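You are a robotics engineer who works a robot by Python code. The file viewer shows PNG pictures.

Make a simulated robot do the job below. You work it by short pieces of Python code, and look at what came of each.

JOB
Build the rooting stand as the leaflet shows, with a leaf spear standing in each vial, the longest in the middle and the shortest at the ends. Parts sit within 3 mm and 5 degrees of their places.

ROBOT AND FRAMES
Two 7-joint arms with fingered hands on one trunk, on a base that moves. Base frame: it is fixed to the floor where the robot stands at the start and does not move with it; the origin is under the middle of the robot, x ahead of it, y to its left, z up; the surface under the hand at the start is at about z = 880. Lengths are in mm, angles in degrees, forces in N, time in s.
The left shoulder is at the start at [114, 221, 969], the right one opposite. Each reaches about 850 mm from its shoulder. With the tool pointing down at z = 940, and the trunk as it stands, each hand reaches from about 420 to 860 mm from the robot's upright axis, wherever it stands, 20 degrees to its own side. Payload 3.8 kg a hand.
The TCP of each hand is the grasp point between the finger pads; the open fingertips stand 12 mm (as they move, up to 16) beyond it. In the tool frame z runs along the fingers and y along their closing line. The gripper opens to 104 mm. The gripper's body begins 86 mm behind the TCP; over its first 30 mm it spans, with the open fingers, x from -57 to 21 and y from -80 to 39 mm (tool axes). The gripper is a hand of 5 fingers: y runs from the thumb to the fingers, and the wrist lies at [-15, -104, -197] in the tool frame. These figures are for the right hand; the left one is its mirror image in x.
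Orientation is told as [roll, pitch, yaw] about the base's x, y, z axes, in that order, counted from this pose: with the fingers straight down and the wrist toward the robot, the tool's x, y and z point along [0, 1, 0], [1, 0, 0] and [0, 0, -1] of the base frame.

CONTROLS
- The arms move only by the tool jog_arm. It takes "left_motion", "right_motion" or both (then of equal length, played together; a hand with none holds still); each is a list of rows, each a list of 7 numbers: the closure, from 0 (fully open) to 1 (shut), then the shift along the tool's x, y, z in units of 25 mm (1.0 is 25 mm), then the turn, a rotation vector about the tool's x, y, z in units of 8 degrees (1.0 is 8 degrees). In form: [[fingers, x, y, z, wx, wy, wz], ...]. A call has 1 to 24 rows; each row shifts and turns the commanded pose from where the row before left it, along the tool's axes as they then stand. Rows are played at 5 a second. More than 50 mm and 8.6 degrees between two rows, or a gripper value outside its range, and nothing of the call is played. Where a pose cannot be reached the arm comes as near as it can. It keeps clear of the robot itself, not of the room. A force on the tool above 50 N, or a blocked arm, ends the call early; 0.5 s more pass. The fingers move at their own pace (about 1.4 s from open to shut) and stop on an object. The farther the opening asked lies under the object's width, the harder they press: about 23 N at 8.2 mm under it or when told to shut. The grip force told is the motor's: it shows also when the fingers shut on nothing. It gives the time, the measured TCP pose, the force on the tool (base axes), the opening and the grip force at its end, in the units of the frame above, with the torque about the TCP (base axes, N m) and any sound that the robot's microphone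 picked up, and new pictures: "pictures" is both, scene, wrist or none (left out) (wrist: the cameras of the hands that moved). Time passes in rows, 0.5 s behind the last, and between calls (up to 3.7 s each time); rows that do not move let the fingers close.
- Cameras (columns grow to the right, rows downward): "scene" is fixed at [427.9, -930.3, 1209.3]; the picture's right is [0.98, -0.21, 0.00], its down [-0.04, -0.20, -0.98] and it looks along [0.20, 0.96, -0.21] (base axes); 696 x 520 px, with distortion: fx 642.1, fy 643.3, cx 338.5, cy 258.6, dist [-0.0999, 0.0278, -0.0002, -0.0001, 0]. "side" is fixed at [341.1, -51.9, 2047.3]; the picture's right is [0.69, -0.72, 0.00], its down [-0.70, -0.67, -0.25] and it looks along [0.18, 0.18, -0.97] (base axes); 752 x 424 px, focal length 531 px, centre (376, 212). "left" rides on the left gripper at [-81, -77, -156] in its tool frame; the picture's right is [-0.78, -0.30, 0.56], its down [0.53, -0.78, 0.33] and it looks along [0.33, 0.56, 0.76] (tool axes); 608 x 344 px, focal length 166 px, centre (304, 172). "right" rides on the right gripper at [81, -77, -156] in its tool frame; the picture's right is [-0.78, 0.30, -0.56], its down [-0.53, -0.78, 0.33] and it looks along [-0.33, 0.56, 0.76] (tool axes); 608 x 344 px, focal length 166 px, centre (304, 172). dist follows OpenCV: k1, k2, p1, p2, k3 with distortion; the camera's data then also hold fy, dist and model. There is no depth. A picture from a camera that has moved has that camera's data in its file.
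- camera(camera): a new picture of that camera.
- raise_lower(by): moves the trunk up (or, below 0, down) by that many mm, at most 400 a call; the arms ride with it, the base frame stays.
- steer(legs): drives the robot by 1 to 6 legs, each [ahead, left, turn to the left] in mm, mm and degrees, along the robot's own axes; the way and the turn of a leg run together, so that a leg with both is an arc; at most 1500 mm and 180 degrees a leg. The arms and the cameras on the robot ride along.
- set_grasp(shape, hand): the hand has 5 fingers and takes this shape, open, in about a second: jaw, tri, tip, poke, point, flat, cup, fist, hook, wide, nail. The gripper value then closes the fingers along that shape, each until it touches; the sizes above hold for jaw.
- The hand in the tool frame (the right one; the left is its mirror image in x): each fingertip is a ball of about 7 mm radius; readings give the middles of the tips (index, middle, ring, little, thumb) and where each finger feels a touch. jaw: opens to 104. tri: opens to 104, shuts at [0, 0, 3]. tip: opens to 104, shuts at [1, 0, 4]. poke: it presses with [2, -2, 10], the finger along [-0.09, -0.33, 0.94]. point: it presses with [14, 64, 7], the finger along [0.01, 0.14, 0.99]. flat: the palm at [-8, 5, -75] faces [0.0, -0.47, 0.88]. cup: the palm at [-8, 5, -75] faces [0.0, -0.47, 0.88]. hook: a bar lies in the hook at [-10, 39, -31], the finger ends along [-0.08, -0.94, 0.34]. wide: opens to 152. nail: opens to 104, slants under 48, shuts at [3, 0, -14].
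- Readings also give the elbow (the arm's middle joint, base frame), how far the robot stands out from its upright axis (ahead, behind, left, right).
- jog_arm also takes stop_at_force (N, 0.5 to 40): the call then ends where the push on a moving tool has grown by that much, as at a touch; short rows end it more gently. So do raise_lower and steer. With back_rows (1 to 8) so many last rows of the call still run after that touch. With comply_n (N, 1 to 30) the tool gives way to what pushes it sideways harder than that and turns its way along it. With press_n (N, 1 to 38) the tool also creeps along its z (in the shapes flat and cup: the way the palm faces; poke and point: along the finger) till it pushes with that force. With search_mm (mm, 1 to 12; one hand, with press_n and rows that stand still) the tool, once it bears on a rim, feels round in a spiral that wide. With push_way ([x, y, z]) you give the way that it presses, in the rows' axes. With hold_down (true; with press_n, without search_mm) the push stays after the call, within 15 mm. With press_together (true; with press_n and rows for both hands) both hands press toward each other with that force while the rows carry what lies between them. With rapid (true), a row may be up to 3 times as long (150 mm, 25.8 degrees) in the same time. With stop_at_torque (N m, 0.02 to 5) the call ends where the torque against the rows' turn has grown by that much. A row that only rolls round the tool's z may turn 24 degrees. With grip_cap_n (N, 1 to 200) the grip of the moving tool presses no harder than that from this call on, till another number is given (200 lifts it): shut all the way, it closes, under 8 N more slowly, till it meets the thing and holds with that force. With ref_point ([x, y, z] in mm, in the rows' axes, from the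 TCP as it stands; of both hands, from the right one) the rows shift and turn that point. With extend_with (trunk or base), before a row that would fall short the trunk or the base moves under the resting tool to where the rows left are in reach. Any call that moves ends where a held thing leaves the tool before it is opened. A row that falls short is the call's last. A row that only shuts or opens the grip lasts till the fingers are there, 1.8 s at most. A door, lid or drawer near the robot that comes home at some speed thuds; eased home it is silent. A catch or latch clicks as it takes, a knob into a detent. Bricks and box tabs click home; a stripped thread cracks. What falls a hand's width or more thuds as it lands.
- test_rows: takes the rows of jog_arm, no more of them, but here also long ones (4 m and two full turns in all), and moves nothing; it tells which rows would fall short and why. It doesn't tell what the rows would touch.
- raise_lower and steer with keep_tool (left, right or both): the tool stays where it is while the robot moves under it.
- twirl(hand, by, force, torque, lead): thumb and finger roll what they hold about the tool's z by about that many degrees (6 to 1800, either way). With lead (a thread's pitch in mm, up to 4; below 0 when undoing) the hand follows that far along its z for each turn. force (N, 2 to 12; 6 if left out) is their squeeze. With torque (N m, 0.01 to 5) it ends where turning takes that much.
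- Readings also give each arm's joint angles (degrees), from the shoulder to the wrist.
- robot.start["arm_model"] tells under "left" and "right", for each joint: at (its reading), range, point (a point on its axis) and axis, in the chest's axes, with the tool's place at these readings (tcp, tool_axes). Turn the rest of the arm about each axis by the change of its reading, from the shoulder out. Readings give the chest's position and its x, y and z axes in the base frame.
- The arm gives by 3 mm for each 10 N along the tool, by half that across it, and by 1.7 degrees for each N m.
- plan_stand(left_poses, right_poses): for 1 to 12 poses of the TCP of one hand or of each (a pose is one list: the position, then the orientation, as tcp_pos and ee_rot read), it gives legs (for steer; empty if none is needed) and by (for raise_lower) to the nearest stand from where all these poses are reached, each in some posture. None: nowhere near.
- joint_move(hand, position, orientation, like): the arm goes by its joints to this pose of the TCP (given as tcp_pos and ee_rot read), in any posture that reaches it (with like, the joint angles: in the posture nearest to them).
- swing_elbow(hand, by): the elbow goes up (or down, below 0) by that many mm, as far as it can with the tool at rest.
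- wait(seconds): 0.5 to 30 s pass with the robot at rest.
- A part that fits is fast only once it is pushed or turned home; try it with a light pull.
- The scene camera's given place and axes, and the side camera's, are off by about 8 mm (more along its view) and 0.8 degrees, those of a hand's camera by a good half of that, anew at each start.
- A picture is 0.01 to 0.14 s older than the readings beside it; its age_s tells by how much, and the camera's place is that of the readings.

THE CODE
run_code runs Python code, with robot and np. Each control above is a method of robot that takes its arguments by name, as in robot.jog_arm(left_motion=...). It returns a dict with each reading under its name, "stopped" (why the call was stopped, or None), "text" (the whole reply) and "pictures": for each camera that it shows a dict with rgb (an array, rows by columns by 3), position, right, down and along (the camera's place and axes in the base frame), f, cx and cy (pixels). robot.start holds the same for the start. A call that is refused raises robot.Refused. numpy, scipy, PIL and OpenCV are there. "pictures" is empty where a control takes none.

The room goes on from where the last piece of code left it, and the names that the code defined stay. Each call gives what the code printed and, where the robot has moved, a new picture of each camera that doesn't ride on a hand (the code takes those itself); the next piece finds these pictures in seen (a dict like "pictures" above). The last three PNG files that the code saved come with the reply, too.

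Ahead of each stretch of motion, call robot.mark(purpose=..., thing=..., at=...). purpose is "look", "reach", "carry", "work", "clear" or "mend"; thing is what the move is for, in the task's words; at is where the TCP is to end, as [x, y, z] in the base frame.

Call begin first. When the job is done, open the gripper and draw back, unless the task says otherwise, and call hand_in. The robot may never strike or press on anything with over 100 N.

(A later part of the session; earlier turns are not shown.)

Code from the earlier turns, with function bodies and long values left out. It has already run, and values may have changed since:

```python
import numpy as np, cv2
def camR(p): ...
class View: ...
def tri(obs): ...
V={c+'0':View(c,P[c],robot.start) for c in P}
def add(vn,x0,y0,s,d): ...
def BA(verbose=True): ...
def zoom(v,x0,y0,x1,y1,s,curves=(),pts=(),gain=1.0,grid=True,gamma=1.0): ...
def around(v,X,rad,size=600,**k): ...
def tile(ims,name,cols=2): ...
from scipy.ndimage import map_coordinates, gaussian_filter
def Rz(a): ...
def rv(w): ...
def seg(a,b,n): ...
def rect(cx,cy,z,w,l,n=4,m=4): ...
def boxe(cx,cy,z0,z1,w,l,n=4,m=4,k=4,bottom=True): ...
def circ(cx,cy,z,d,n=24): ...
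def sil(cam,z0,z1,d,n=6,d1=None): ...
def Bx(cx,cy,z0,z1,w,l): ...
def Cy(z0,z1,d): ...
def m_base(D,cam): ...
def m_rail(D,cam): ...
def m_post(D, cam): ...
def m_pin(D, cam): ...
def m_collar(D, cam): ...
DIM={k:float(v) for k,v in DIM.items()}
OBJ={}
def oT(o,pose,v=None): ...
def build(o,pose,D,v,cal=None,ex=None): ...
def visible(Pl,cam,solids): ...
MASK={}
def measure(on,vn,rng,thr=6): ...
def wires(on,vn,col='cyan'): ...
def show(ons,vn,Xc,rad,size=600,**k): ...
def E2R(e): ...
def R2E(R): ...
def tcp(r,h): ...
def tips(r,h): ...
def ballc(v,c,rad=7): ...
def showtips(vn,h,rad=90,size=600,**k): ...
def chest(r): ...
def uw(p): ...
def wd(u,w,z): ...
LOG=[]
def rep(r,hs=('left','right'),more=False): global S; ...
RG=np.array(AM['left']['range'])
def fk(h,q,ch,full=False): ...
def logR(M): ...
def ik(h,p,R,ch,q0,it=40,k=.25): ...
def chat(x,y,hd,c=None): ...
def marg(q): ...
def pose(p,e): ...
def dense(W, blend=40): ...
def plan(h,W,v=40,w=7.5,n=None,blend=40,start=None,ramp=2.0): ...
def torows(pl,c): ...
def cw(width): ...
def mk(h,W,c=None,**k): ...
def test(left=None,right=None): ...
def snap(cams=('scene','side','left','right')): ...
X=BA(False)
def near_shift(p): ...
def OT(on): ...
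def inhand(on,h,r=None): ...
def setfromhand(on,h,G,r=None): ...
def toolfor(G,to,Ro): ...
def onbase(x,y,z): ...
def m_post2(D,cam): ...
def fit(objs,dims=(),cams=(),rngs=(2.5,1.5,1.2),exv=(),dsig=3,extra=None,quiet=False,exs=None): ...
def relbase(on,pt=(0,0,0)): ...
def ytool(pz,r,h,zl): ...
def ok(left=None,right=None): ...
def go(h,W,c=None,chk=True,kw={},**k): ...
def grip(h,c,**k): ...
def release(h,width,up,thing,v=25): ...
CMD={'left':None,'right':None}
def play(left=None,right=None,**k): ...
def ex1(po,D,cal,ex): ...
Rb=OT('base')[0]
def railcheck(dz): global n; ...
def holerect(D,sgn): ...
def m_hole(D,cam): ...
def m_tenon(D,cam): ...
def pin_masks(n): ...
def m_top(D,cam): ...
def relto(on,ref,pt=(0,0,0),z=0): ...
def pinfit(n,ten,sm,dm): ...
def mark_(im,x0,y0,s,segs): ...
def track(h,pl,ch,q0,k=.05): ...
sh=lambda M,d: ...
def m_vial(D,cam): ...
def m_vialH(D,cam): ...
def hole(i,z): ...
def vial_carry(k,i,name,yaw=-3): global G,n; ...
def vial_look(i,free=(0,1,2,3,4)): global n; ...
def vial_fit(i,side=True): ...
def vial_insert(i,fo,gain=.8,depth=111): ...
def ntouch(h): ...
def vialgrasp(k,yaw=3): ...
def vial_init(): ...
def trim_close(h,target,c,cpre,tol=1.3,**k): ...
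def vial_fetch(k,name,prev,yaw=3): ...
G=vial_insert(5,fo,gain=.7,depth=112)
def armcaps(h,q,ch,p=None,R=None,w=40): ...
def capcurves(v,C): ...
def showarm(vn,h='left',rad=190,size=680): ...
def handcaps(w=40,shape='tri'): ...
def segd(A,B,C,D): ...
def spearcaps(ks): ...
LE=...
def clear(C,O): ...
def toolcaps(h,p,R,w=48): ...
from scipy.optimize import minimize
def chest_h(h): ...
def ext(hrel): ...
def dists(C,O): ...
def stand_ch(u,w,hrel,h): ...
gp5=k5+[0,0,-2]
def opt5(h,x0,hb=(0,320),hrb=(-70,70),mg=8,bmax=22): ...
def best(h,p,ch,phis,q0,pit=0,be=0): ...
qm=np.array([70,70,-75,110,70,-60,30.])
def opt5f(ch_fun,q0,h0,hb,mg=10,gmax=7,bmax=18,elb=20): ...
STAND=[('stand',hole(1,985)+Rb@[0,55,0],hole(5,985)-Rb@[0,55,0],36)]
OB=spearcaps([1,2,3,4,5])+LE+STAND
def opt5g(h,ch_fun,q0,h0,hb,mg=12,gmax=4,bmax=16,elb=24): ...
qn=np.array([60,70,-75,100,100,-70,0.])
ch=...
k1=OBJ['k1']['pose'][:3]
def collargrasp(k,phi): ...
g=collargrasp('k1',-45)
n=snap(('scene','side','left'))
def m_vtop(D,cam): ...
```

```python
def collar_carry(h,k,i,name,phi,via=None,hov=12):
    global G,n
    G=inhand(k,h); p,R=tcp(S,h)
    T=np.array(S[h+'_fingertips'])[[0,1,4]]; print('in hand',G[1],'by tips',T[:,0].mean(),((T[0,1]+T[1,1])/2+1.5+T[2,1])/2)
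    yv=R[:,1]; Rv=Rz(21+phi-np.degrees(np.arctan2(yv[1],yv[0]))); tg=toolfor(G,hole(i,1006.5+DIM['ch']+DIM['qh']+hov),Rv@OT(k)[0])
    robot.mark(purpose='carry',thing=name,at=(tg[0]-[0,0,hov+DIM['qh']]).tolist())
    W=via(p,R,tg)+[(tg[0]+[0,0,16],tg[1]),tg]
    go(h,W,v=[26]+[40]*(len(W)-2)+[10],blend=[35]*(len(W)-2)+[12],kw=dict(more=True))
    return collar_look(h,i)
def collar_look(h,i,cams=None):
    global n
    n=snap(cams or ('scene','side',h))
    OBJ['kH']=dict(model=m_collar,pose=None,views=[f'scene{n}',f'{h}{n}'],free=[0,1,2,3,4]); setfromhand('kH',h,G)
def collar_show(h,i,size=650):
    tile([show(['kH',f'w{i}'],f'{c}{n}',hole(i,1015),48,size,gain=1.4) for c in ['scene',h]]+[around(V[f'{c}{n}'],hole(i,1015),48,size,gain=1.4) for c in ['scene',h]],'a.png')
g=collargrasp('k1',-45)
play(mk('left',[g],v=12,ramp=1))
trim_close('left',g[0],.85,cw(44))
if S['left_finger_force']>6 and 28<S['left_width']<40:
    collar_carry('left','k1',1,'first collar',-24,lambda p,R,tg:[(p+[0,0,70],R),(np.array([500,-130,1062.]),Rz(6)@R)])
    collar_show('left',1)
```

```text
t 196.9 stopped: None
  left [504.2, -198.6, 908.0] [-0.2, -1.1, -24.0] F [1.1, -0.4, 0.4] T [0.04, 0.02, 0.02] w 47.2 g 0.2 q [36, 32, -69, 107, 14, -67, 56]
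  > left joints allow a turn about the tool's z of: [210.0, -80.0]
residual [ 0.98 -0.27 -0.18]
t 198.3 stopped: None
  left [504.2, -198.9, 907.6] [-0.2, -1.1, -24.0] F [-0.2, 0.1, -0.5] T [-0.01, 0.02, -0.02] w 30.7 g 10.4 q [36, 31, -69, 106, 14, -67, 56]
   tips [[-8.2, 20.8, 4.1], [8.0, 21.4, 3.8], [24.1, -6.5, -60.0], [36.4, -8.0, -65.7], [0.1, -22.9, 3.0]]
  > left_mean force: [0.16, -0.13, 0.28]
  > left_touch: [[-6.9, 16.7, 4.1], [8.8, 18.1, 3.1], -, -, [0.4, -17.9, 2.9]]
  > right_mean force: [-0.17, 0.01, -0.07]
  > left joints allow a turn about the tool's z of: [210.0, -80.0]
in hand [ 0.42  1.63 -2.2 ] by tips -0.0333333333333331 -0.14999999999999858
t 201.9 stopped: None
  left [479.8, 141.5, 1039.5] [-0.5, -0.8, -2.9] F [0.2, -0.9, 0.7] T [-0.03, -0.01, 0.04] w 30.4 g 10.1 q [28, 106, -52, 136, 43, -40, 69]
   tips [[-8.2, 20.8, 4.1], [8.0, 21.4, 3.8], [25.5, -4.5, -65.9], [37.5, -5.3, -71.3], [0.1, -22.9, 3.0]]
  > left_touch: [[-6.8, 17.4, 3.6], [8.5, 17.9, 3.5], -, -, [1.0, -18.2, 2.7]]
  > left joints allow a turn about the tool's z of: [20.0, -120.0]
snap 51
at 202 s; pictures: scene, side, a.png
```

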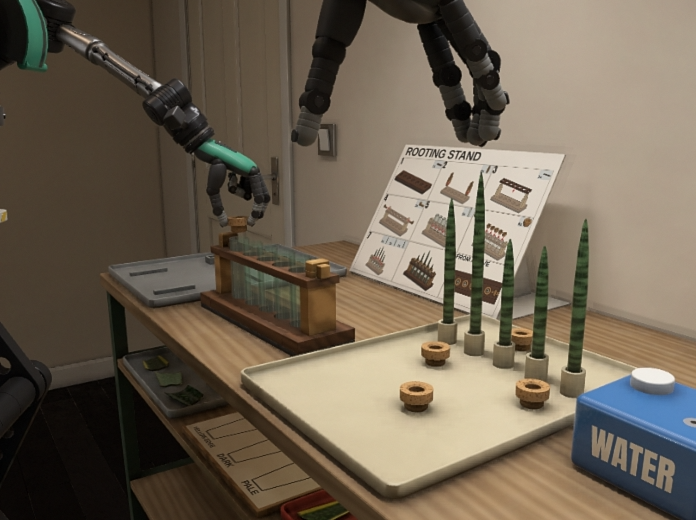

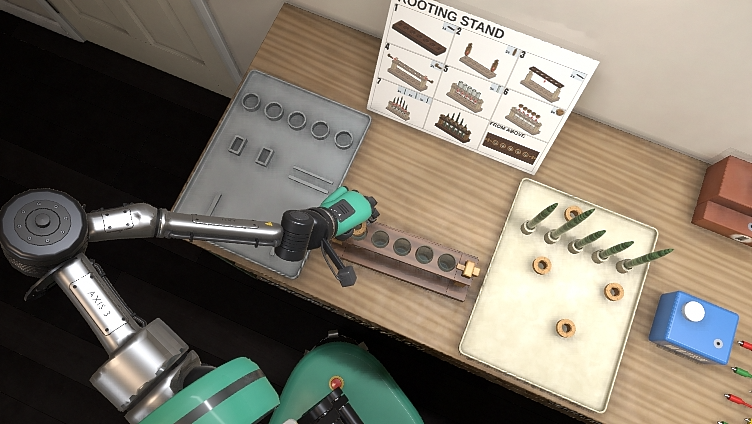

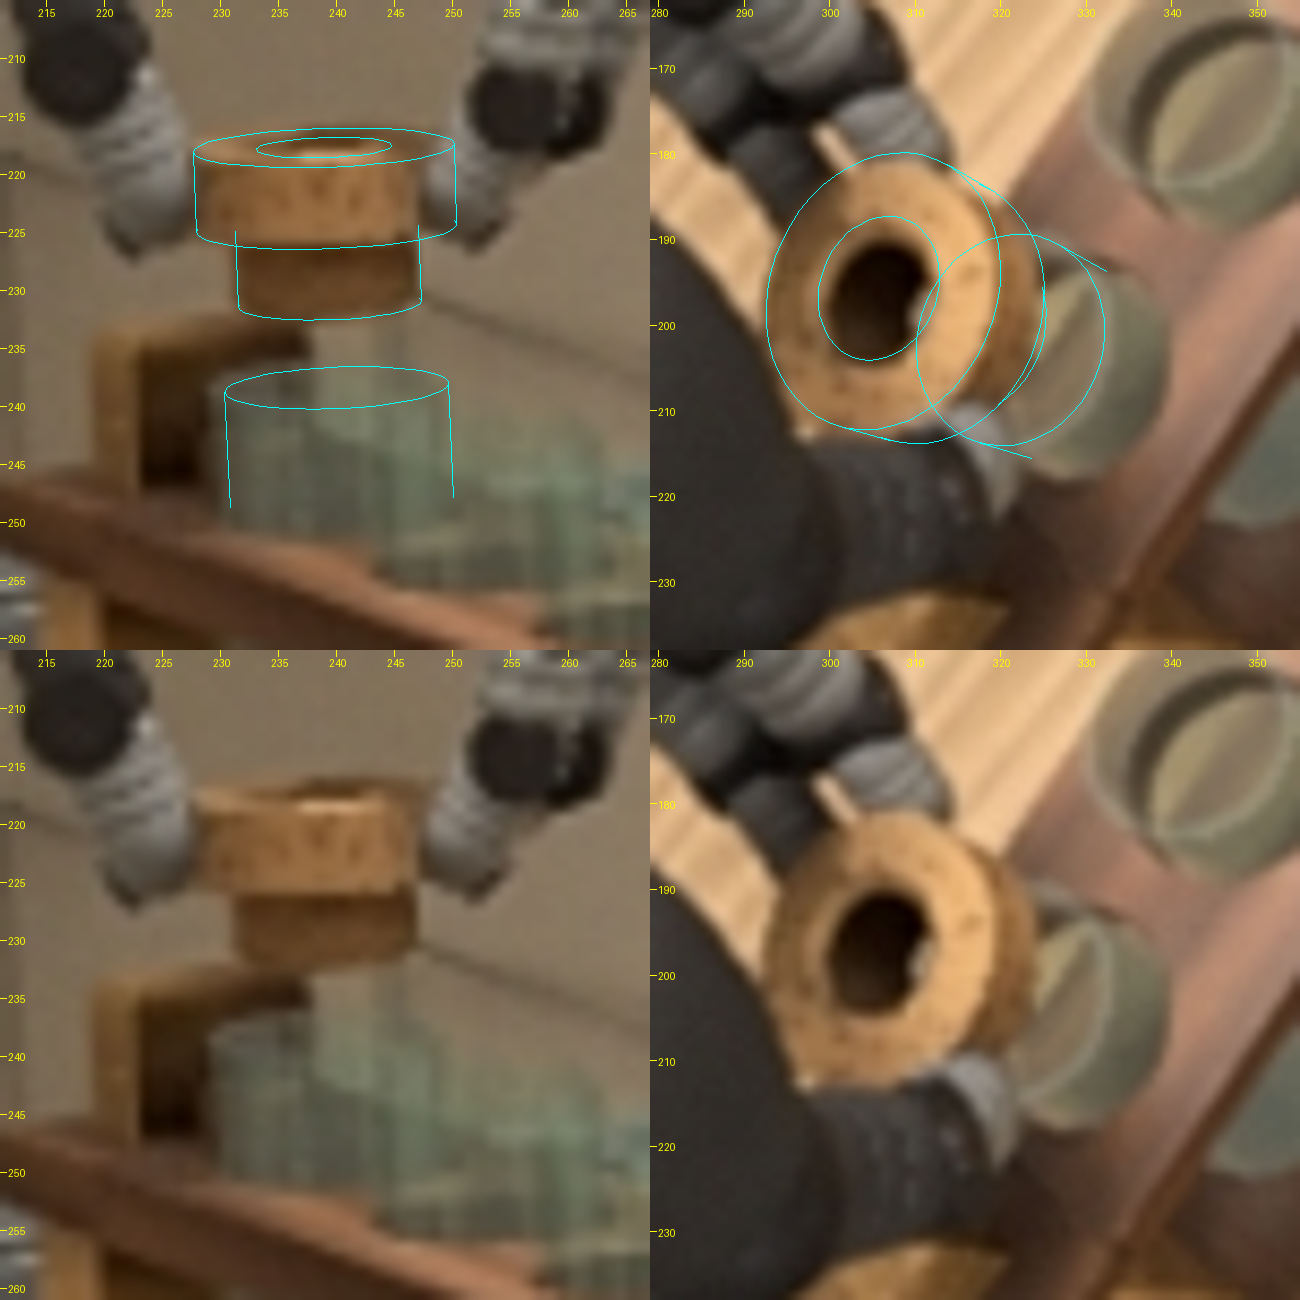

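```python
_measure=measure
def measure(on,vn,rng,thr=6):
    o=OBJ[on]
    if not o.get('ridge') or 'scene' in vn: return _measure(on,vn,rng,3 if o.get('ridge') else thr)
    v=V[vn]; e,s,R,t,cam=build(o,o['pose'],DIM,v); Pl=np.vstack([q[0] for q in e]);Tl=np.vstack([q[1] for q in e]); ok=o['keep'](Pl,vn)
    Pw=Pl@R.T+t; uv=v.proj(Pw); tg=v.proj(Pw+Tl@R.T*.5)-uv; tg/=np.linalg.norm(tg,axis=1)[:,None]; nn=np.c_[-tg[:,1],tg[:,0]]
    H,W=v.rgb.shape[:2]; ok&=(uv[:,0]>4)&(uv[:,0]<W-4)&(uv[:,1]>4)&(uv[:,1]<H-4)
    for poly in MASK.get(vn,[])+MASK.get((on,vn),[]):
        pp=np.array(poly,np.float32); ok&=np.array([cv2.pointPolygonTest(pp,(float(a),float(b)),False)<0 for a,b in uv])
    idx=np.where(ok)[0]
    if len(idx)==0: return None
    L=gaussian_filter(v.rgb[...,1:].astype(float).mean(2),.5); ss=np.arange(-rng-1.5,rng+1.51,.125)
    Q=uv[idx,None,None,:]+ss[None,:,None,None]*nn[idx,None,None,:]+np.array([-1,0,1.])[None,None,:,None]*tg[idx,None,None,:]
    pr=map_coordinates(L,[Q[...,1]-.5,Q[...,0]-.5],order=3,mode='nearest').mean(2)
    g=np.minimum(pr[:,12:-12]-pr[:,:-24],pr[:,12:-12]-pr[:,24:]); sc=ss[12:-12]; j=g.argmax(1); gj=g.max(1); good=(gj>2)&(j>0)&(j<len(sc)-1)
    idx=idx[good]; return dict(on=on,vn=vn,idx=idx,uv=uv[idx]+sc[j[good],None]*nn[idx],n=nn[idx],w=np.clip(gj[good]/6,.3,1))
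def m_vring(D,cam): return circ(0,0,0,D['vd']-2,40)+sil(cam,-15,-2,D['vd'],5),[]
HANDM={'left':[[(0,130),(265,130),(313,168),(317,182),(324,190),(326,202),(322,209),(324,224),(290,240),(240,230),(0,344)]]}
HANDM['right']=[[(608-x,y) for x,y in HANDM['left'][0]]]
for i in range(1,6): OBJ[f'w{i}'].update(model=m_vring,ridge=True,keep=lambda P,vn:(P[:,2]<-1) if 'scene' in vn else (P[:,2]>-1))
def ring_fit(h,iis,views):
    for vn in views:
        if vn.startswith(h):
            for i in iis: MASK[(f'w{i}',vn)]=HANDM[h]
    for i in iis: OBJ[f'w{i}']['views']=views
    fit([f'w{i}' for i in iis],rngs=(2,1.3))
    print([((OBJ[f'w{i}']['pose'][:3]-hole(i,1006.5))@Rb).round(1).tolist() for i in iis])
def view_to_stand(h):
    OBJ['top_']=dict(OBJ['top'],views=[f'{h}{n}'],free=[],keep=lambda P,vn:abs(P[:,0])>25); MASK[('top_',f'{h}{n}')]=HANDM[h]
    OBJ['b_']=dict(OBJ['base'],views=[f'{h}{n}'],free=[],keep=lambda P,vn:P[:,0]<-45); MASK[('b_',f'{h}{n}')]=HANDM[h]
    fit(['top_','b_'],exv=[f'{h}{n}'],rngs=(1.5,1.2),exs=[.6,.6,.6,.08,.08,.08],quiet=True); print('view',V[f'{h}{n}'].ex)
def collar_fit(h,i):
    o=OBJ['kH']; v=V[f'scene{n}']; T=tips(S,h)[[0,1,4]]
    MASK[('kH',f'scene{n}')]=[v.proj(ballc(v,q,8.5)).tolist() for q in T]; v=V[f'{h}{n}']
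    MASK[('kH',f'{h}{n}')]=[v.proj(ballc(v,T[2],9)).tolist(),[(x if h=='left' else 608-x,y) for x,y in[(280,180),(292,200),(298,212),(315,212),(315,240),(280,240)]]]
    o['keep']=lambda P,vn:np.hypot(P[:,0],P[:,1])>11
    fit(['kH'],rngs=(1.8,1.2))
    Rk,tk=OT('kH'); pl=tk-Rk[:,2]*(DIM['ch']+DIM['qh']); d=pl-OBJ[f'w{i}']['pose'][:3]
    print('plug vs rim',d@Rb,'axis',np.degrees(Rk[:,2]@Rb)[:2],'in hand',inhand('kH',h)[1]); return d
view_to_stand('left')
ring_fit('left',[1],['left41','left43','left44','left46','left51','scene51']); ring_fit('left',[2],['left43','left44','left46','left48','left51']); ring_fit('left',[3],['left46','left48','left51'])
d=collar_fit('left',1)
tile([show(['kH','w1','w2'],f'{c}{n}',hole(1,1010)-Rb@[0,20,0],60,600,gain=1.4) for c in ['scene','left']],'a.png')
```

```text
view [-0.25 -0.18  0.21  0.03 -0.01  0.09]
w1 [ 480.97  140.96 1006.5     0.      0.      0.  ] sd [0.15 0.17]
w1/left41:32,0.33 w1/left43:30,0.32 w1/left44:31,0.44 w1/left46:28,0.44 w1/left51:16,0.20 w1/scene51:9,0.20
[[-0.9, -0.1, 0.0]]
w2 [ 499.9    99.07 1006.5     0.      0.      0.  ] sd [0.15 0.16]
w2/left43:31,0.20 w2/left44:35,0.32 w2/left46:32,0.19 w2/left48:28,0.46 w2/left51:21,0.34
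[[-0.8, 0.9, 0.0]]
w3 [ 519.46   57.43 1006.5     0.      0.      0.  ] sd [0.22 0.22]
w3/left46:33,0.31 w3/left48:31,0.35 w3/left51:15,0.52
[[-0.2, 1.8, 0.0]]
kH [ 480.85  143.35 1041.97   -1.53   -0.17   21.09] sd [0.29 0.26 0.27 1.1  0.91]
kH/scene51:40,0.23 kH/left51:30,0.13
plug vs rim [ 0.91  1.6  12.54] axis [-0.09  1.54] in hand [ 1.88  0.99 -2.47]
at 202 s; pictures: a.png
```

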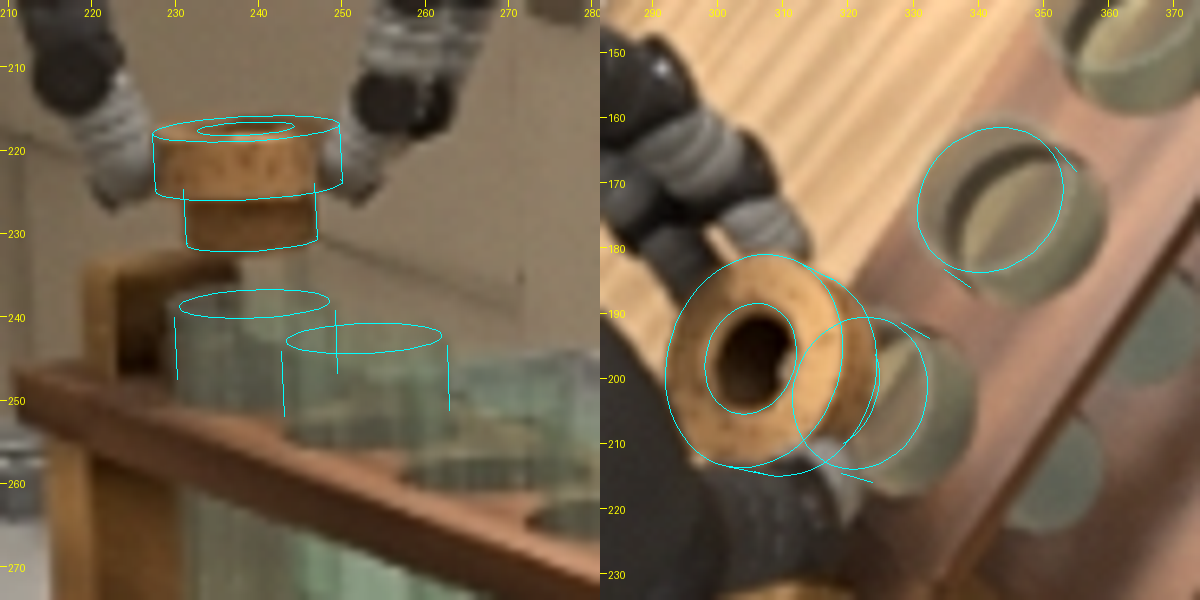

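```python
import inspect
def collar_in(h,d,g=.8,extra=2.5,F=3):
    p,R=tcp(S,h); c=np.r_[-g*d[:2],0]
    zs=p[2]-d[2]-DIM['qh']; print('seat z expected',round(zs,1))
    W=[(p+c-[0,0,max(1,d[2]-7)],R),(np.r_[(p+c)[:2],zs-extra],R)]
    return go(h,W,v=[3.5,4.5],blend=2,ramp=1,kw=dict(stop_at_force=F,more=True))
r=collar_in('left',d)
```

```text
seat z expected 1015.8
t 204.2 stopped: stopped in row 8 (left hand): the force on the tool changed by as much as was asked; the commanded pose now lies on the row's line, as far along as the tool got
  left [479.6, 139.9, 1016.3] [-0.5, -0.8, -3.1] F [0.4, 0.1, 0.4] T [0.02, 0.0, 0.02] w 30.4 g 10.2 q [26, 103, -55, 135, 37, -40, 71]
   tips [[-8.2, 20.8, 4.1], [8.0, 22.4, 3.0], [25.5, -4.5, -65.9], [37.5, -5.3, -71.3], [0.1, -22.9, 3.0]]
  > left_touch: [[-6.6, 15.5, 4.5], [8.0, 18.1, 2.8], -, -, [0.6, -17.8, 3.2]]
  > left joints allow a turn about the tool's z of: [20.0, -120.0]
  > stopped in row 8 (left hand): the force on the tool changed by as much as was asked; the commanded pose now lies on the row's line, as far along as the tool got
at 204 s; pictures: scene, side
```

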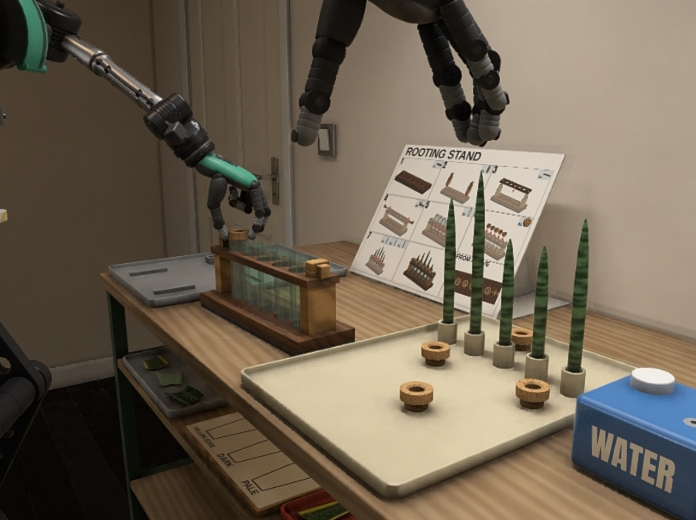

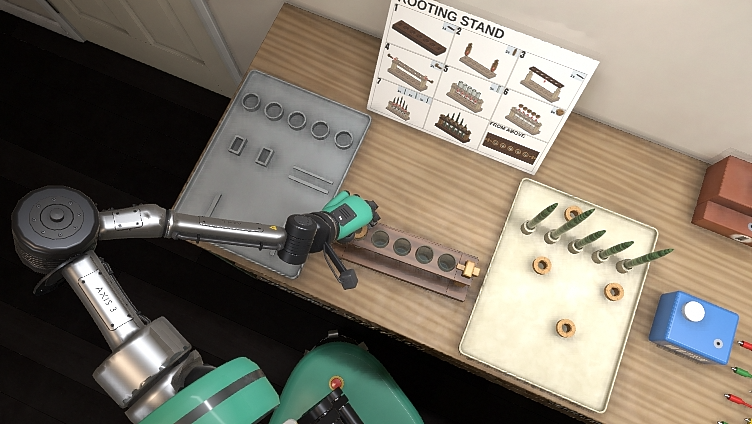

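```python
G=inhand('kH','left',[l for l in LOG if l['clock']<203][-1]) if False else G
collar_look('left',1)
collar_show('left',1)
print(OBJ['kH']['pose'])
```

```text
snap 52
[ 481.22  140.25 1018.52   -0.15    0.4    20.89]
at 204 s; pictures: a.png
```

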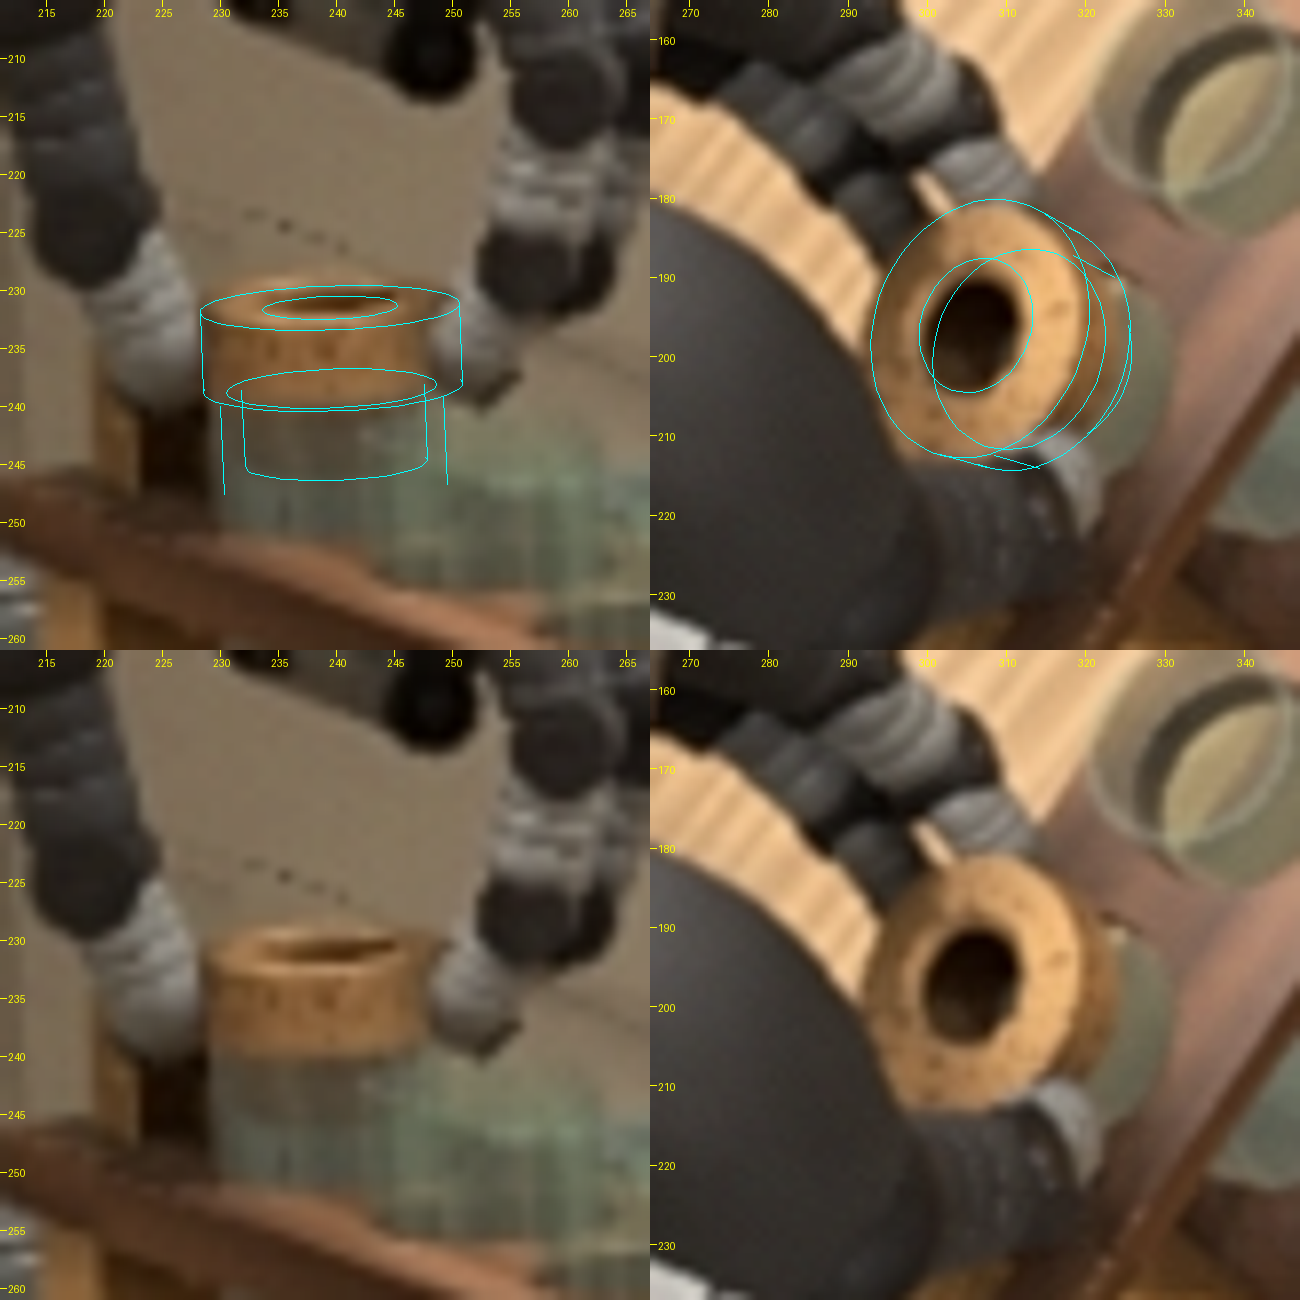

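```python
for o in OB: print(o[0],np.round(o[1]),np.round(o[2]),o[3])
print([ (o[0],np.round(o[1]).tolist(),np.round(o[2]).tolist(),o[3]) for o in STAND])
print([(c[0],c[1].tolist(),c[2].tolist(),c[3]) for c in handcaps(48)])
ch=chest(S); q0=np.array(S['left_joint angles'])
for k in ['k2','k3']:
    for ph in [-20,-30,-40,-50,-60,-70,-80,-90]:
        p,R=collargrasp(k,ph); q,e=ik('left',p,R,ch,q0,it=80,k=.1)
        print(k,ph,np.round(q),round(e,1),round(marg(q)),clear(armcaps('left',q,ch,p,R,w=54),OB))
```

```text
t1 [ 761. -103. 1095.] [ 761. -103. 1060.] 4.5
t1 [ 761. -103. 1060.] [ 760. -104.  890.] 8
t2 [ 781. -154. 1135.] [ 781. -154. 1100.] 4.5
t2 [ 781. -154. 1100.] [ 780. -154.  890.] 8
t3 [ 802. -205. 1055.] [ 801. -205. 1020.] 4.5
t3 [ 801. -205. 1020.] [ 799. -206.  890.] 8
t4 [ 821. -257. 1056.] [ 820. -257. 1021.] 4.5
t4 [ 820. -257. 1021.] [ 819. -257.  890.] 8
t5 [ 841. -308. 1095.] [ 841. -308. 1060.] 4.5
t5 [ 841. -308. 1060.] [ 839. -308.  890.] 8
leaf [869. -35. 891.] [1009.   20. 1144.] 3
leaf [ 858.  408. 1144.] [1009.   20. 1144.] 3
leaf [857.  -3. 890.] [ 997.   51. 1144.] 3
leaf [845.  28. 890.] [ 985.   82. 1144.] 3
leaf [824.  83. 889.] [ 964.  136. 1144.] 3
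stand [459. 191. 985.] [582. -80. 985.] 36
[('stand', [459.0, 191.0, 985.0], [582.0, -80.0, 985.0], 36)]
[('wrist', [-15.0, -86.0, -173.0], [-15.0, -66.80000000000001, -147.4], 36), ('palm', [-4.8, -52.0, -124.0], [2.0, 8.0, -91.0], 20), ('palm', [-15.6, -52.0, -124.0], [-16.0, 8.0, -91.0], 20), ('palm', [-27.599999999999998, -52.0, -124.0], [-36.0, 8.0, -91.0], 20), ('fing', [8.6, 18.0, -84.0], [8.6, 41.05, -40.0], 10), ('fing', [8.6, 41.05, -40.0], [8.6, 37.0, -12.0], 9), ('tip', [8.6, 37.0, -12.0], [8.6, 31.0, 4.0], 8), ('fing', [-8.6, 18.0, -84.0], [-8.6, 41.05, -40.0], 10), ('fing', [-8.6, 41.05, -40.0], [-8.6, 37.0, -12.0], 9), ('tip', [-8.6, 37.0, -12.0], [-8.6, 31.0, 4.0], 8), ('curl', [-25.0, 18.0, -82.0], [-25.0, 20.0, -40.0], 10), ('curl', [-25.0, 20.0, -40.0], [-25.0, -6.0, -42.0], 9), ('curl', [-41.0, 18.0, -82.0], [-41.0, 20.0, -40.0], 10), ('curl', [-41.0, 20.0, -40.0], [-41.0, -6.0, -42.0], 9), ('thumb', [4.0, -36.0, -92.0], [2.0, -38.599999999999994, -60.0], 18), ('thumb', [2.0, -38.599999999999994, -55.0], [0.0, -37.0, -16.0], 12), ('tip', [0.0, -37.0, -16.0], [0.0, -31.0, 3.0], 9), ('cam', [84.0, -82.0, -163.0], [85.0, -84.0, -166.0], 22), ('brk', [84.0, -84.0, -166.0], [10.0, -70.0, -152.0], 14)]
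k2 -20 [ 53.   8. -61.  52.  17. -59.  56.] 0.0 31 (np.float64(10.8), 'fing', 't2')
k2 -30 [ 53.  11. -60.  54.  23. -53.  45.] 0.0 34 (np.float64(14.6), 'fing', 't2')
k2 -40 [ 53.  13. -60.  54.  31. -49.  31.] 0.0 36 (np.float64(17.2), 'curl', 't2')
k2 -50 [ 54.  14. -60.  52.  41. -45.  15.] 0.0 37 (np.float64(11.2), 'curl', 't2')
k2 -60 [ 55.  14. -59.  48.  54. -43.  -4.] 0.0 37 (np.float64(7.5), 'curl', 't2')
k2 -70 [ 57.  12. -58.  42.  66. -44. -24.] 0.0 35 (np.float64(7.0), 'palm', 't2')
k2 -80 [ 60.   8. -56.  31.  77. -47. -45.] 0.0 29 (np.float64(5.7), 'palm', 't2')
k2 -90 [ 66.  -1. -52.  11.  85. -52. -69.] 3.8 9 (np.float64(6.5), 'palm', 't2')
k3 -20 [ 54.  -6. -68.  48.  11. -65.  69.] 0.0 17 (np.float64(116.8), 'fing', 't4')
k3 -30 [ 53.  -2. -67.  52.  15. -60.  58.] 0.0 21 (np.float64(117.8), 'fing', 't4')
k3 -40 [ 53.   1. -66.  55.  20. -55.  47.] 0.0 24 (np.float64(116.5), 'fore2', 'stand')
k3 -50 [ 53.   3. -66.  55.  27. -50.  34.] 0.0 26 (np.float64(107.7), 'fore', 'stand')
k3 -60 [ 54.   4. -66.  54.  37. -46.  18.] 0.0 27 (np.float64(99.1), 'fore', 'stand')
k3 -70 [ 55.   4. -66.  50.  49. -44.   1.] 0.0 27 (np.float64(92.4), 'fore', 'stand')
k3 -80 [ 57.   3. -65.  45.  62. -44. -19.] 0.0 26 (np.float64(84.7), 'j6', 'stand')
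k3 -90 [ 59.  -1. -63.  36.  73. -47. -39.] 0.0 22 (np.float64(81.3), 'j6', 'stand')
at 204 s; pictures: none, as the robot has not moved
```

```python
for i in [2,3,4]:
    for ph in [3,-10,-20,-30]:
        p=hole(i,1016); R=E2R([0,-1,21+ph]); q,e=ik('left',p,R,ch,q0,it=80,k=.1)
        print(i,ph,np.round(q),round(e,1),round(marg(q)))
def colcaps(iis): return [(f'c{i}',hole(i,1000),hole(i,1000.1),19.) for i in iis]
def pathclear(h,pl,O,w=54,q0=None,ch=None,every=1):
    ch=ch or chest(S); q=np.array(S[h+'_joint angles']) if q0 is None else q0; out=[]
    for p_,R_ in zip(pl[0],pl[1]):
        q,e=ik(h,p_,R_,ch,q,it=14,k=.05); c=clear(armcaps(h,q,ch,p_,R_,w=w),O); out.append((np.round(p_).astype(int).tolist(),round(e,1),round(marg(q)),float(c[0]),c[1],c[2]))
    for o in out[::every]: print(o)
    return q
g2=collargrasp('k2',-35); p,R=tcp(S,'left')
W=[(p+[0,0,36],R),(np.r_[g2[0][:2]+wd(-45,10,0)[:2],1045],g2[1]),(g2[0]+wd(-5,0,45),g2[1]),(g2[0]+[0,0,14],g2[1])]
pl=plan('left',W,v=[25,45,40,18],blend=[20,60,20])
pathclear('left',pl,OB)
```

```text
2 3 [ 30.  79. -51. 134.  30. -80.  91.] 0.0 10
2 -10 [ 28.  85. -50. 134.  32. -66.  81.] 0.0 10
2 -20 [ 27.  89. -50. 134.  35. -56.  72.] 0.0 10
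2 -30 [ 25.  93. -49. 132.  40. -46.  61.] 0.0 12
3 3 [ 34.  67. -53. 129.  27. -89.  88.] 0.0 15
3 -10 [ 31.  72. -50. 131.  29. -76.  78.] 0.0 13
3 -20 [ 29.  76. -48. 131.  33. -67.  69.] 0.0 13
3 -30 [ 27.  79. -46. 130.  38. -57.  58.] 0.0 14
4 3 [ 39.  56. -56. 124.  24. -94.  87.] 0.0 20
4 -10 [ 35.  61. -52. 126.  26. -83.  76.] 0.0 18
4 -20 [ 33.  64. -50. 126.  30. -75.  66.] 0.0 18
4 -30 [ 31.  67. -48. 126.  35. -66.  56.] 0.0 18
([480, 140, 1016], np.float64(0.0), 9, -7.4, 'tip', 'stand')
([480, 140, 1022], np.float64(0.0), 9, -2.5, 'tip', 'stand')
([480, 139, 1041], np.float64(0.0), 8, 13.6, 'tip', 'stand')
([494, 115, 1052], np.float64(0.0), 8, 24.5, 'tip', 'stand')
([516, 77, 1051], np.float64(0.0), 11, 22.1, 'tip', 'stand')
([538, 39, 1050], np.float64(0.0), 16, 19.6, 'tip', 'stand')
([561, 0, 1049], np.float64(0.0), 21, 17.4, 'tip', 'stand')
([583, -38, 1048], np.float64(0.0), 27, 15.6, 'tip', 'stand')
([605, -77, 1047], np.float64(0.0), 34, 14.1, 'tip', 'stand')
([628, -115, 1047], np.float64(0.0), 37, 20.8, 'tip', 'stand')
([651, -153, 1044], np.float64(0.0), 38, 47.7, 'tip', 'stand')
([675, -179, 1024], np.float64(0.0), 43, 50.6, 'fing', 't2')
([693, -182, 990], np.float64(0.0), 41, 36.1, 'fing', 't2')
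([707, -181, 956], np.float64(0.0), 38, 23.7, 'fing', 't2')
([712, -180, 939], np.float64(0.0), 37, 19.9, 'fing', 't2')
([714, -179, 926], np.float64(0.0), 36, 17.9, 'fing', 't2')
([714, -179, 922], np.float64(0.0), 36, 17.3, 'fing', 't2')
at 204 s; pictures: none, as the robot has not moved
```

```python
OBJ['c1']=dict(OBJ['kH']); 
release('left',49,32,'first collar')
g2=collargrasp('k2',-35); p,R=tcp(S,'left')
robot.mark(purpose='reach',thing='second collar',at=g2[0].tolist())
W=[(p+wd(8,-25,8),R),(np.r_[g2[0][:2]+wd(-45,10,0)[:2],1052],g2[1]),(g2[0]+wd(-4,0,50),g2[1]),(g2[0]+[0,0,20],g2[1]),g2]
go('left',W,c=cw(53),v=[40,45,40,22,12],blend=[15,60,15,5],kw=dict(more=True))
n=snap(('scene','side','left'))
tile([show(['k2'],f'{c}{n}',g2[0],60,600,gain=1.3) for c in ['scene','left']],'a.png')
```

```text
t 206.5 stopped: None
  left [478.8, 139.3, 1049.6] [-0.5, -0.9, -3.1] F [1.0, 0.6, -0.3] T [0.0, -0.01, 0.0] w 49.2 g 0.1 q [28, 108, -51, 137, 45, -40, 68]
  > left joints allow a turn about the tool's z of: [20.0, -120.0]
t 210.2 stopped: None
  left [716.2, -176.2, 905.6] [0.3, -1.0, -13.6] F [0.1, -0.7, -0.7] T [0.0, -0.02, -0.02] w 52.3 g 0.0 q [52, 12, -60, 55, 25, -51, 38]
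   tips [[-7.6, 33.3, 3.4], [7.3, 33.7, 3.5], [24.7, -7.5, -55.7], [35.9, -8.5, -61.7], [-0.5, -34.3, 2.8]]
  > left joints allow a turn about the tool's z of: [50.0, -50.0]
snap 53
at 210 s; pictures: scene, side, a.png
```

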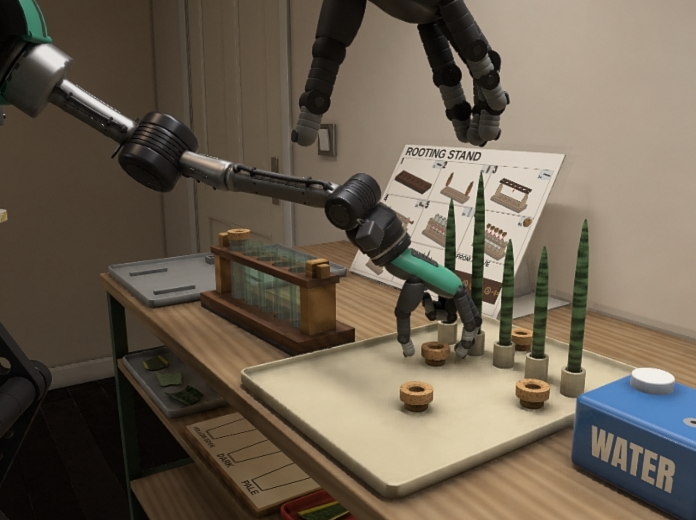

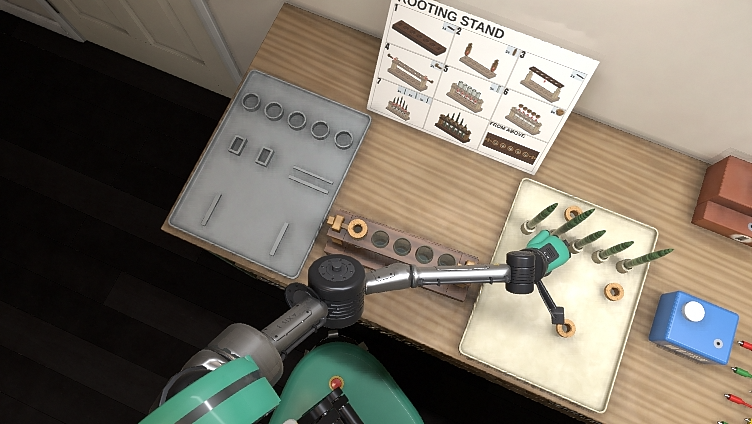

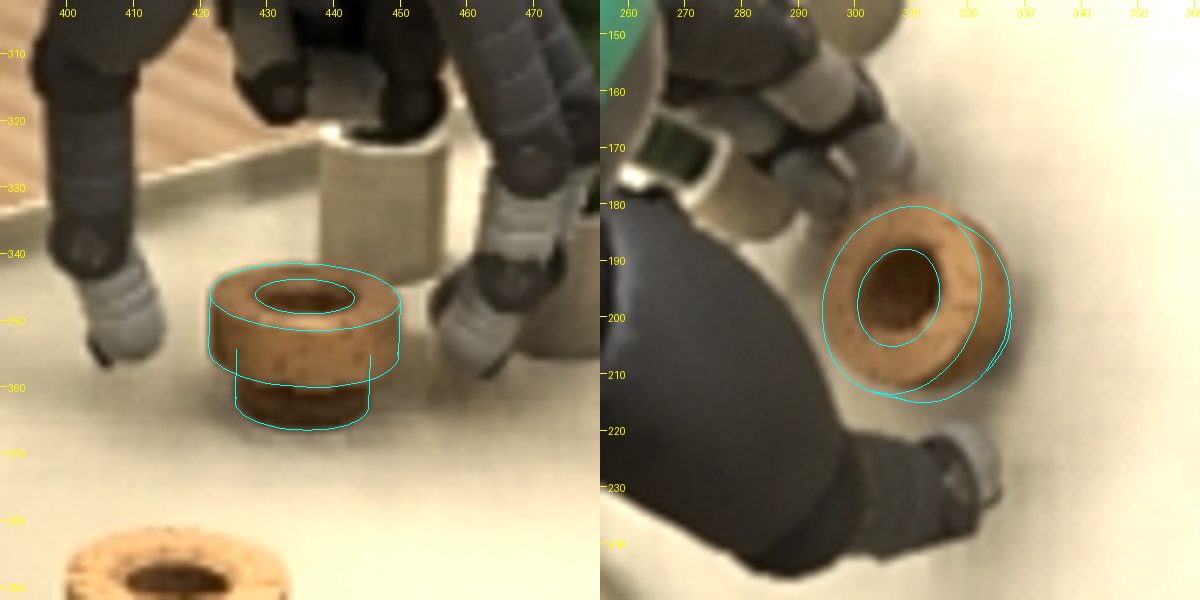

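```python
print(OBJ['k2']['views'],OBJ['k2']['free'],OBJ['k2']['pose'])
def refit_k(k,h):
    o=OBJ[k]; old=o['pose'].copy(); vs=[v for v in o['views'] if v.startswith('side')][-1:]
    o['views']=[f'scene{n}',f'{h}{n}']+vs; o['free']=[0,1]; o['keep']=lambda P,vn:np.hypot(P[:,0],P[:,1])>11
    v=V[f'{h}{n}']; T=tips(S,h)[[0,1,4]]
    MASK[(k,f'{h}{n}')]=[v.proj(ballc(v,q,8.5)).tolist() for q in T]
    v=V[f'scene{n}']; MASK[(k,f'scene{n}')]=[v.proj(ballc(v,q,8.5)).tolist() for q in T]
    fit([k],rngs=(2.5,1.5,1.2)); print('moved',o['pose']-old)
refit_k('k2','left')
tile([show(['k2'],f'{c}{n}',g2[0],45,500,gain=1.3) for c in ['scene','left']],'a.png')
g2=collargrasp('k2',-35); print(g2[0],tcp(S,'left')[0], CMD['left'][0])
```

```text
['scene0', 'side0', 'right2'] [0, 1, 2] [ 715.05 -178.72  909.57    0.      0.      0.  ]
k2 [ 715.06 -178.95  909.57    0.      0.      0.  ] sd [0.16 0.18]
k2/scene53:61,0.19 k2/left53:28,0.42 k2/side0:45,0.13
moved [ 0.01 -0.24  0.    0.    0.    0.  ]
[ 714.38 -178.78  907.56] [ 716.2 -176.2  905.6] [ 714.92 -177.93  905.82]
at 210 s; pictures: a.png
```

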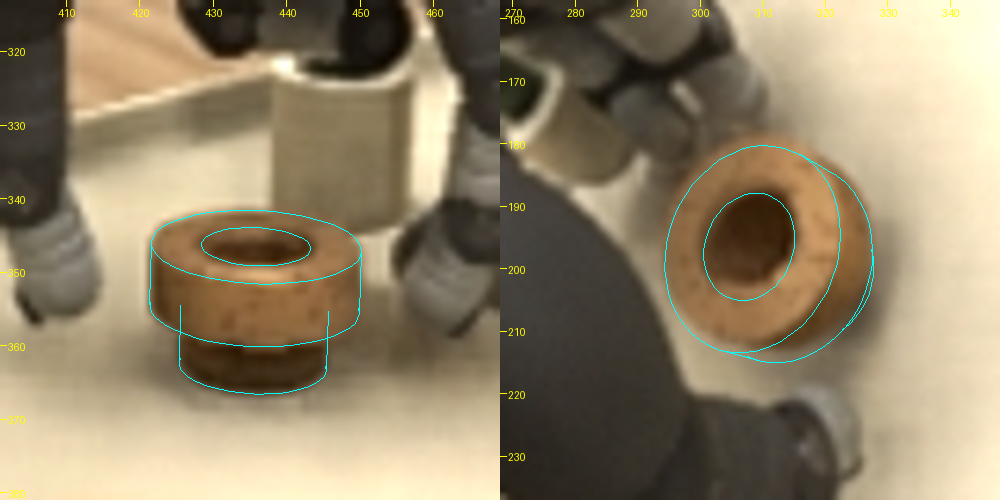

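```python
r=trim_close('left',g2[0],.85,cw(53),grip_cap_n=10)
n=snap(('scene','left'))
refit_k('k2','left')
tile([show(['k2'],f'{c}{n}',g2[0],45,500,gain=1.3) for c in ['scene','left']],'a.png')
print(inhand('k2','left')[1])
```

```text
residual [-1.82 -2.58  1.96]
t 212.1 stopped: None
  left [714.8, -178.9, 906.4] [0.3, -1.0, -14.1] F [0.4, -0.7, -1.1] T [0.0, -0.01, 0.01] w 30.3 g 10.4 q [52, 12, -60, 55, 26, -51, 38]
   tips [[-7.7, 19.9, 3.8], [8.4, 23.7, 3.7], [24.7, -7.3, -60.5], [35.9, -8.2, -67.1], [-0.3, -23.2, 3.0]]
  > left_mean force: [-0.05, 0.01, 0.04]
  > left_touch: [[-7.1, 16.9, 4.2], [7.3, 17.5, 4.3], -, -, [0.7, -17.1, 3.1]]
  > right_mean force: [0.05, 0.23, 0.06]
  > left joints allow a turn about the tool's z of: [50.0, -50.0]
snap 54
k2 [ 715.71 -178.09  909.57    0.      0.      0.  ] sd [0.24 0.22]
k2/scene54:41,0.54 k2/left54:26,0.53 k2/side0:45,0.21
moved [0.65 0.86 0.   0.   0.   0.  ]
[ 1.02  0.74 -3.16]
at 212 s; pictures: scene, side, a.png
```

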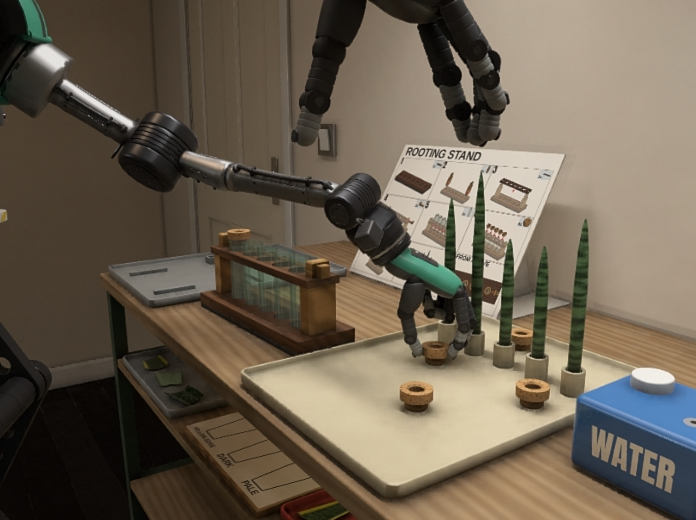

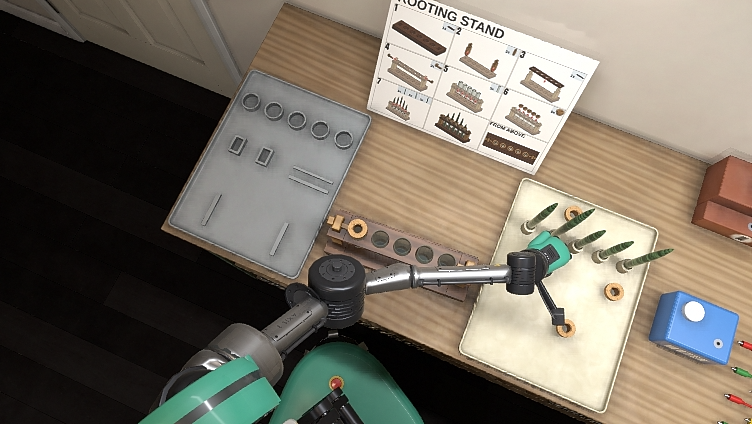

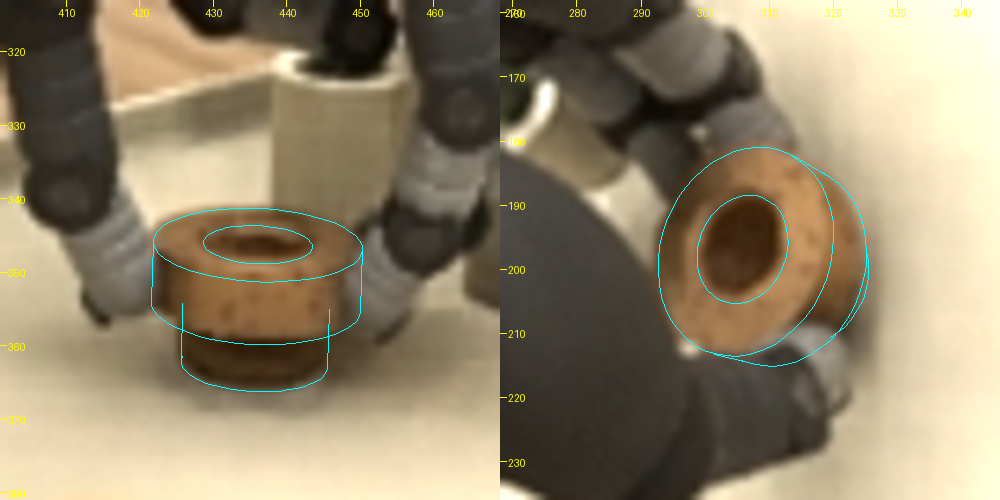

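```python
def held_k(k,h):
    o=OBJ[k]; o['views']=[f'scene{n}',f'{h}{n}']; o['free']=[0,1,2,3,4]; o['keep']=lambda P,vn:np.hypot(P[:,0],P[:,1])>11
    v=V[f'scene{n}']; T=tips(S,h)[[0,1,4]]
    MASK[(k,f'scene{n}')]=[v.proj(ballc(v,q,8.5)).tolist() for q in T]; v=V[f'{h}{n}']
    MASK[(k,f'{h}{n}')]=[v.proj(ballc(v,T[2],9)).tolist(),[(x if h=='left' else 608-x,y) for x,y in[(280,180),(292,200),(298,212),(315,212),(315,240),(280,240)]]]
    fit([k],rngs=(2.2,1.5,1.2)); Gk=inhand(k,h); print('in hand',Gk[1],'axis in tool',np.degrees(Gk[0][:2,2]))
    tile([show([k],f'{c}{n}',o['pose'][:3]-[0,0,8],40,550,gain=1.3) for c in ['scene',h]],'a.png')
held_k('k2','left')
```

```text
k2 [ 716.14 -177.53  910.12   -0.61    1.98    0.  ] sd [0.3  0.31 0.25 0.8  0.94]
k2/scene54:45,0.17 k2/left54:30,0.27
in hand [ 1.68  1.03 -3.7 ] axis in tool [1.37 2.77]
at 212 s; pictures: a.png
```

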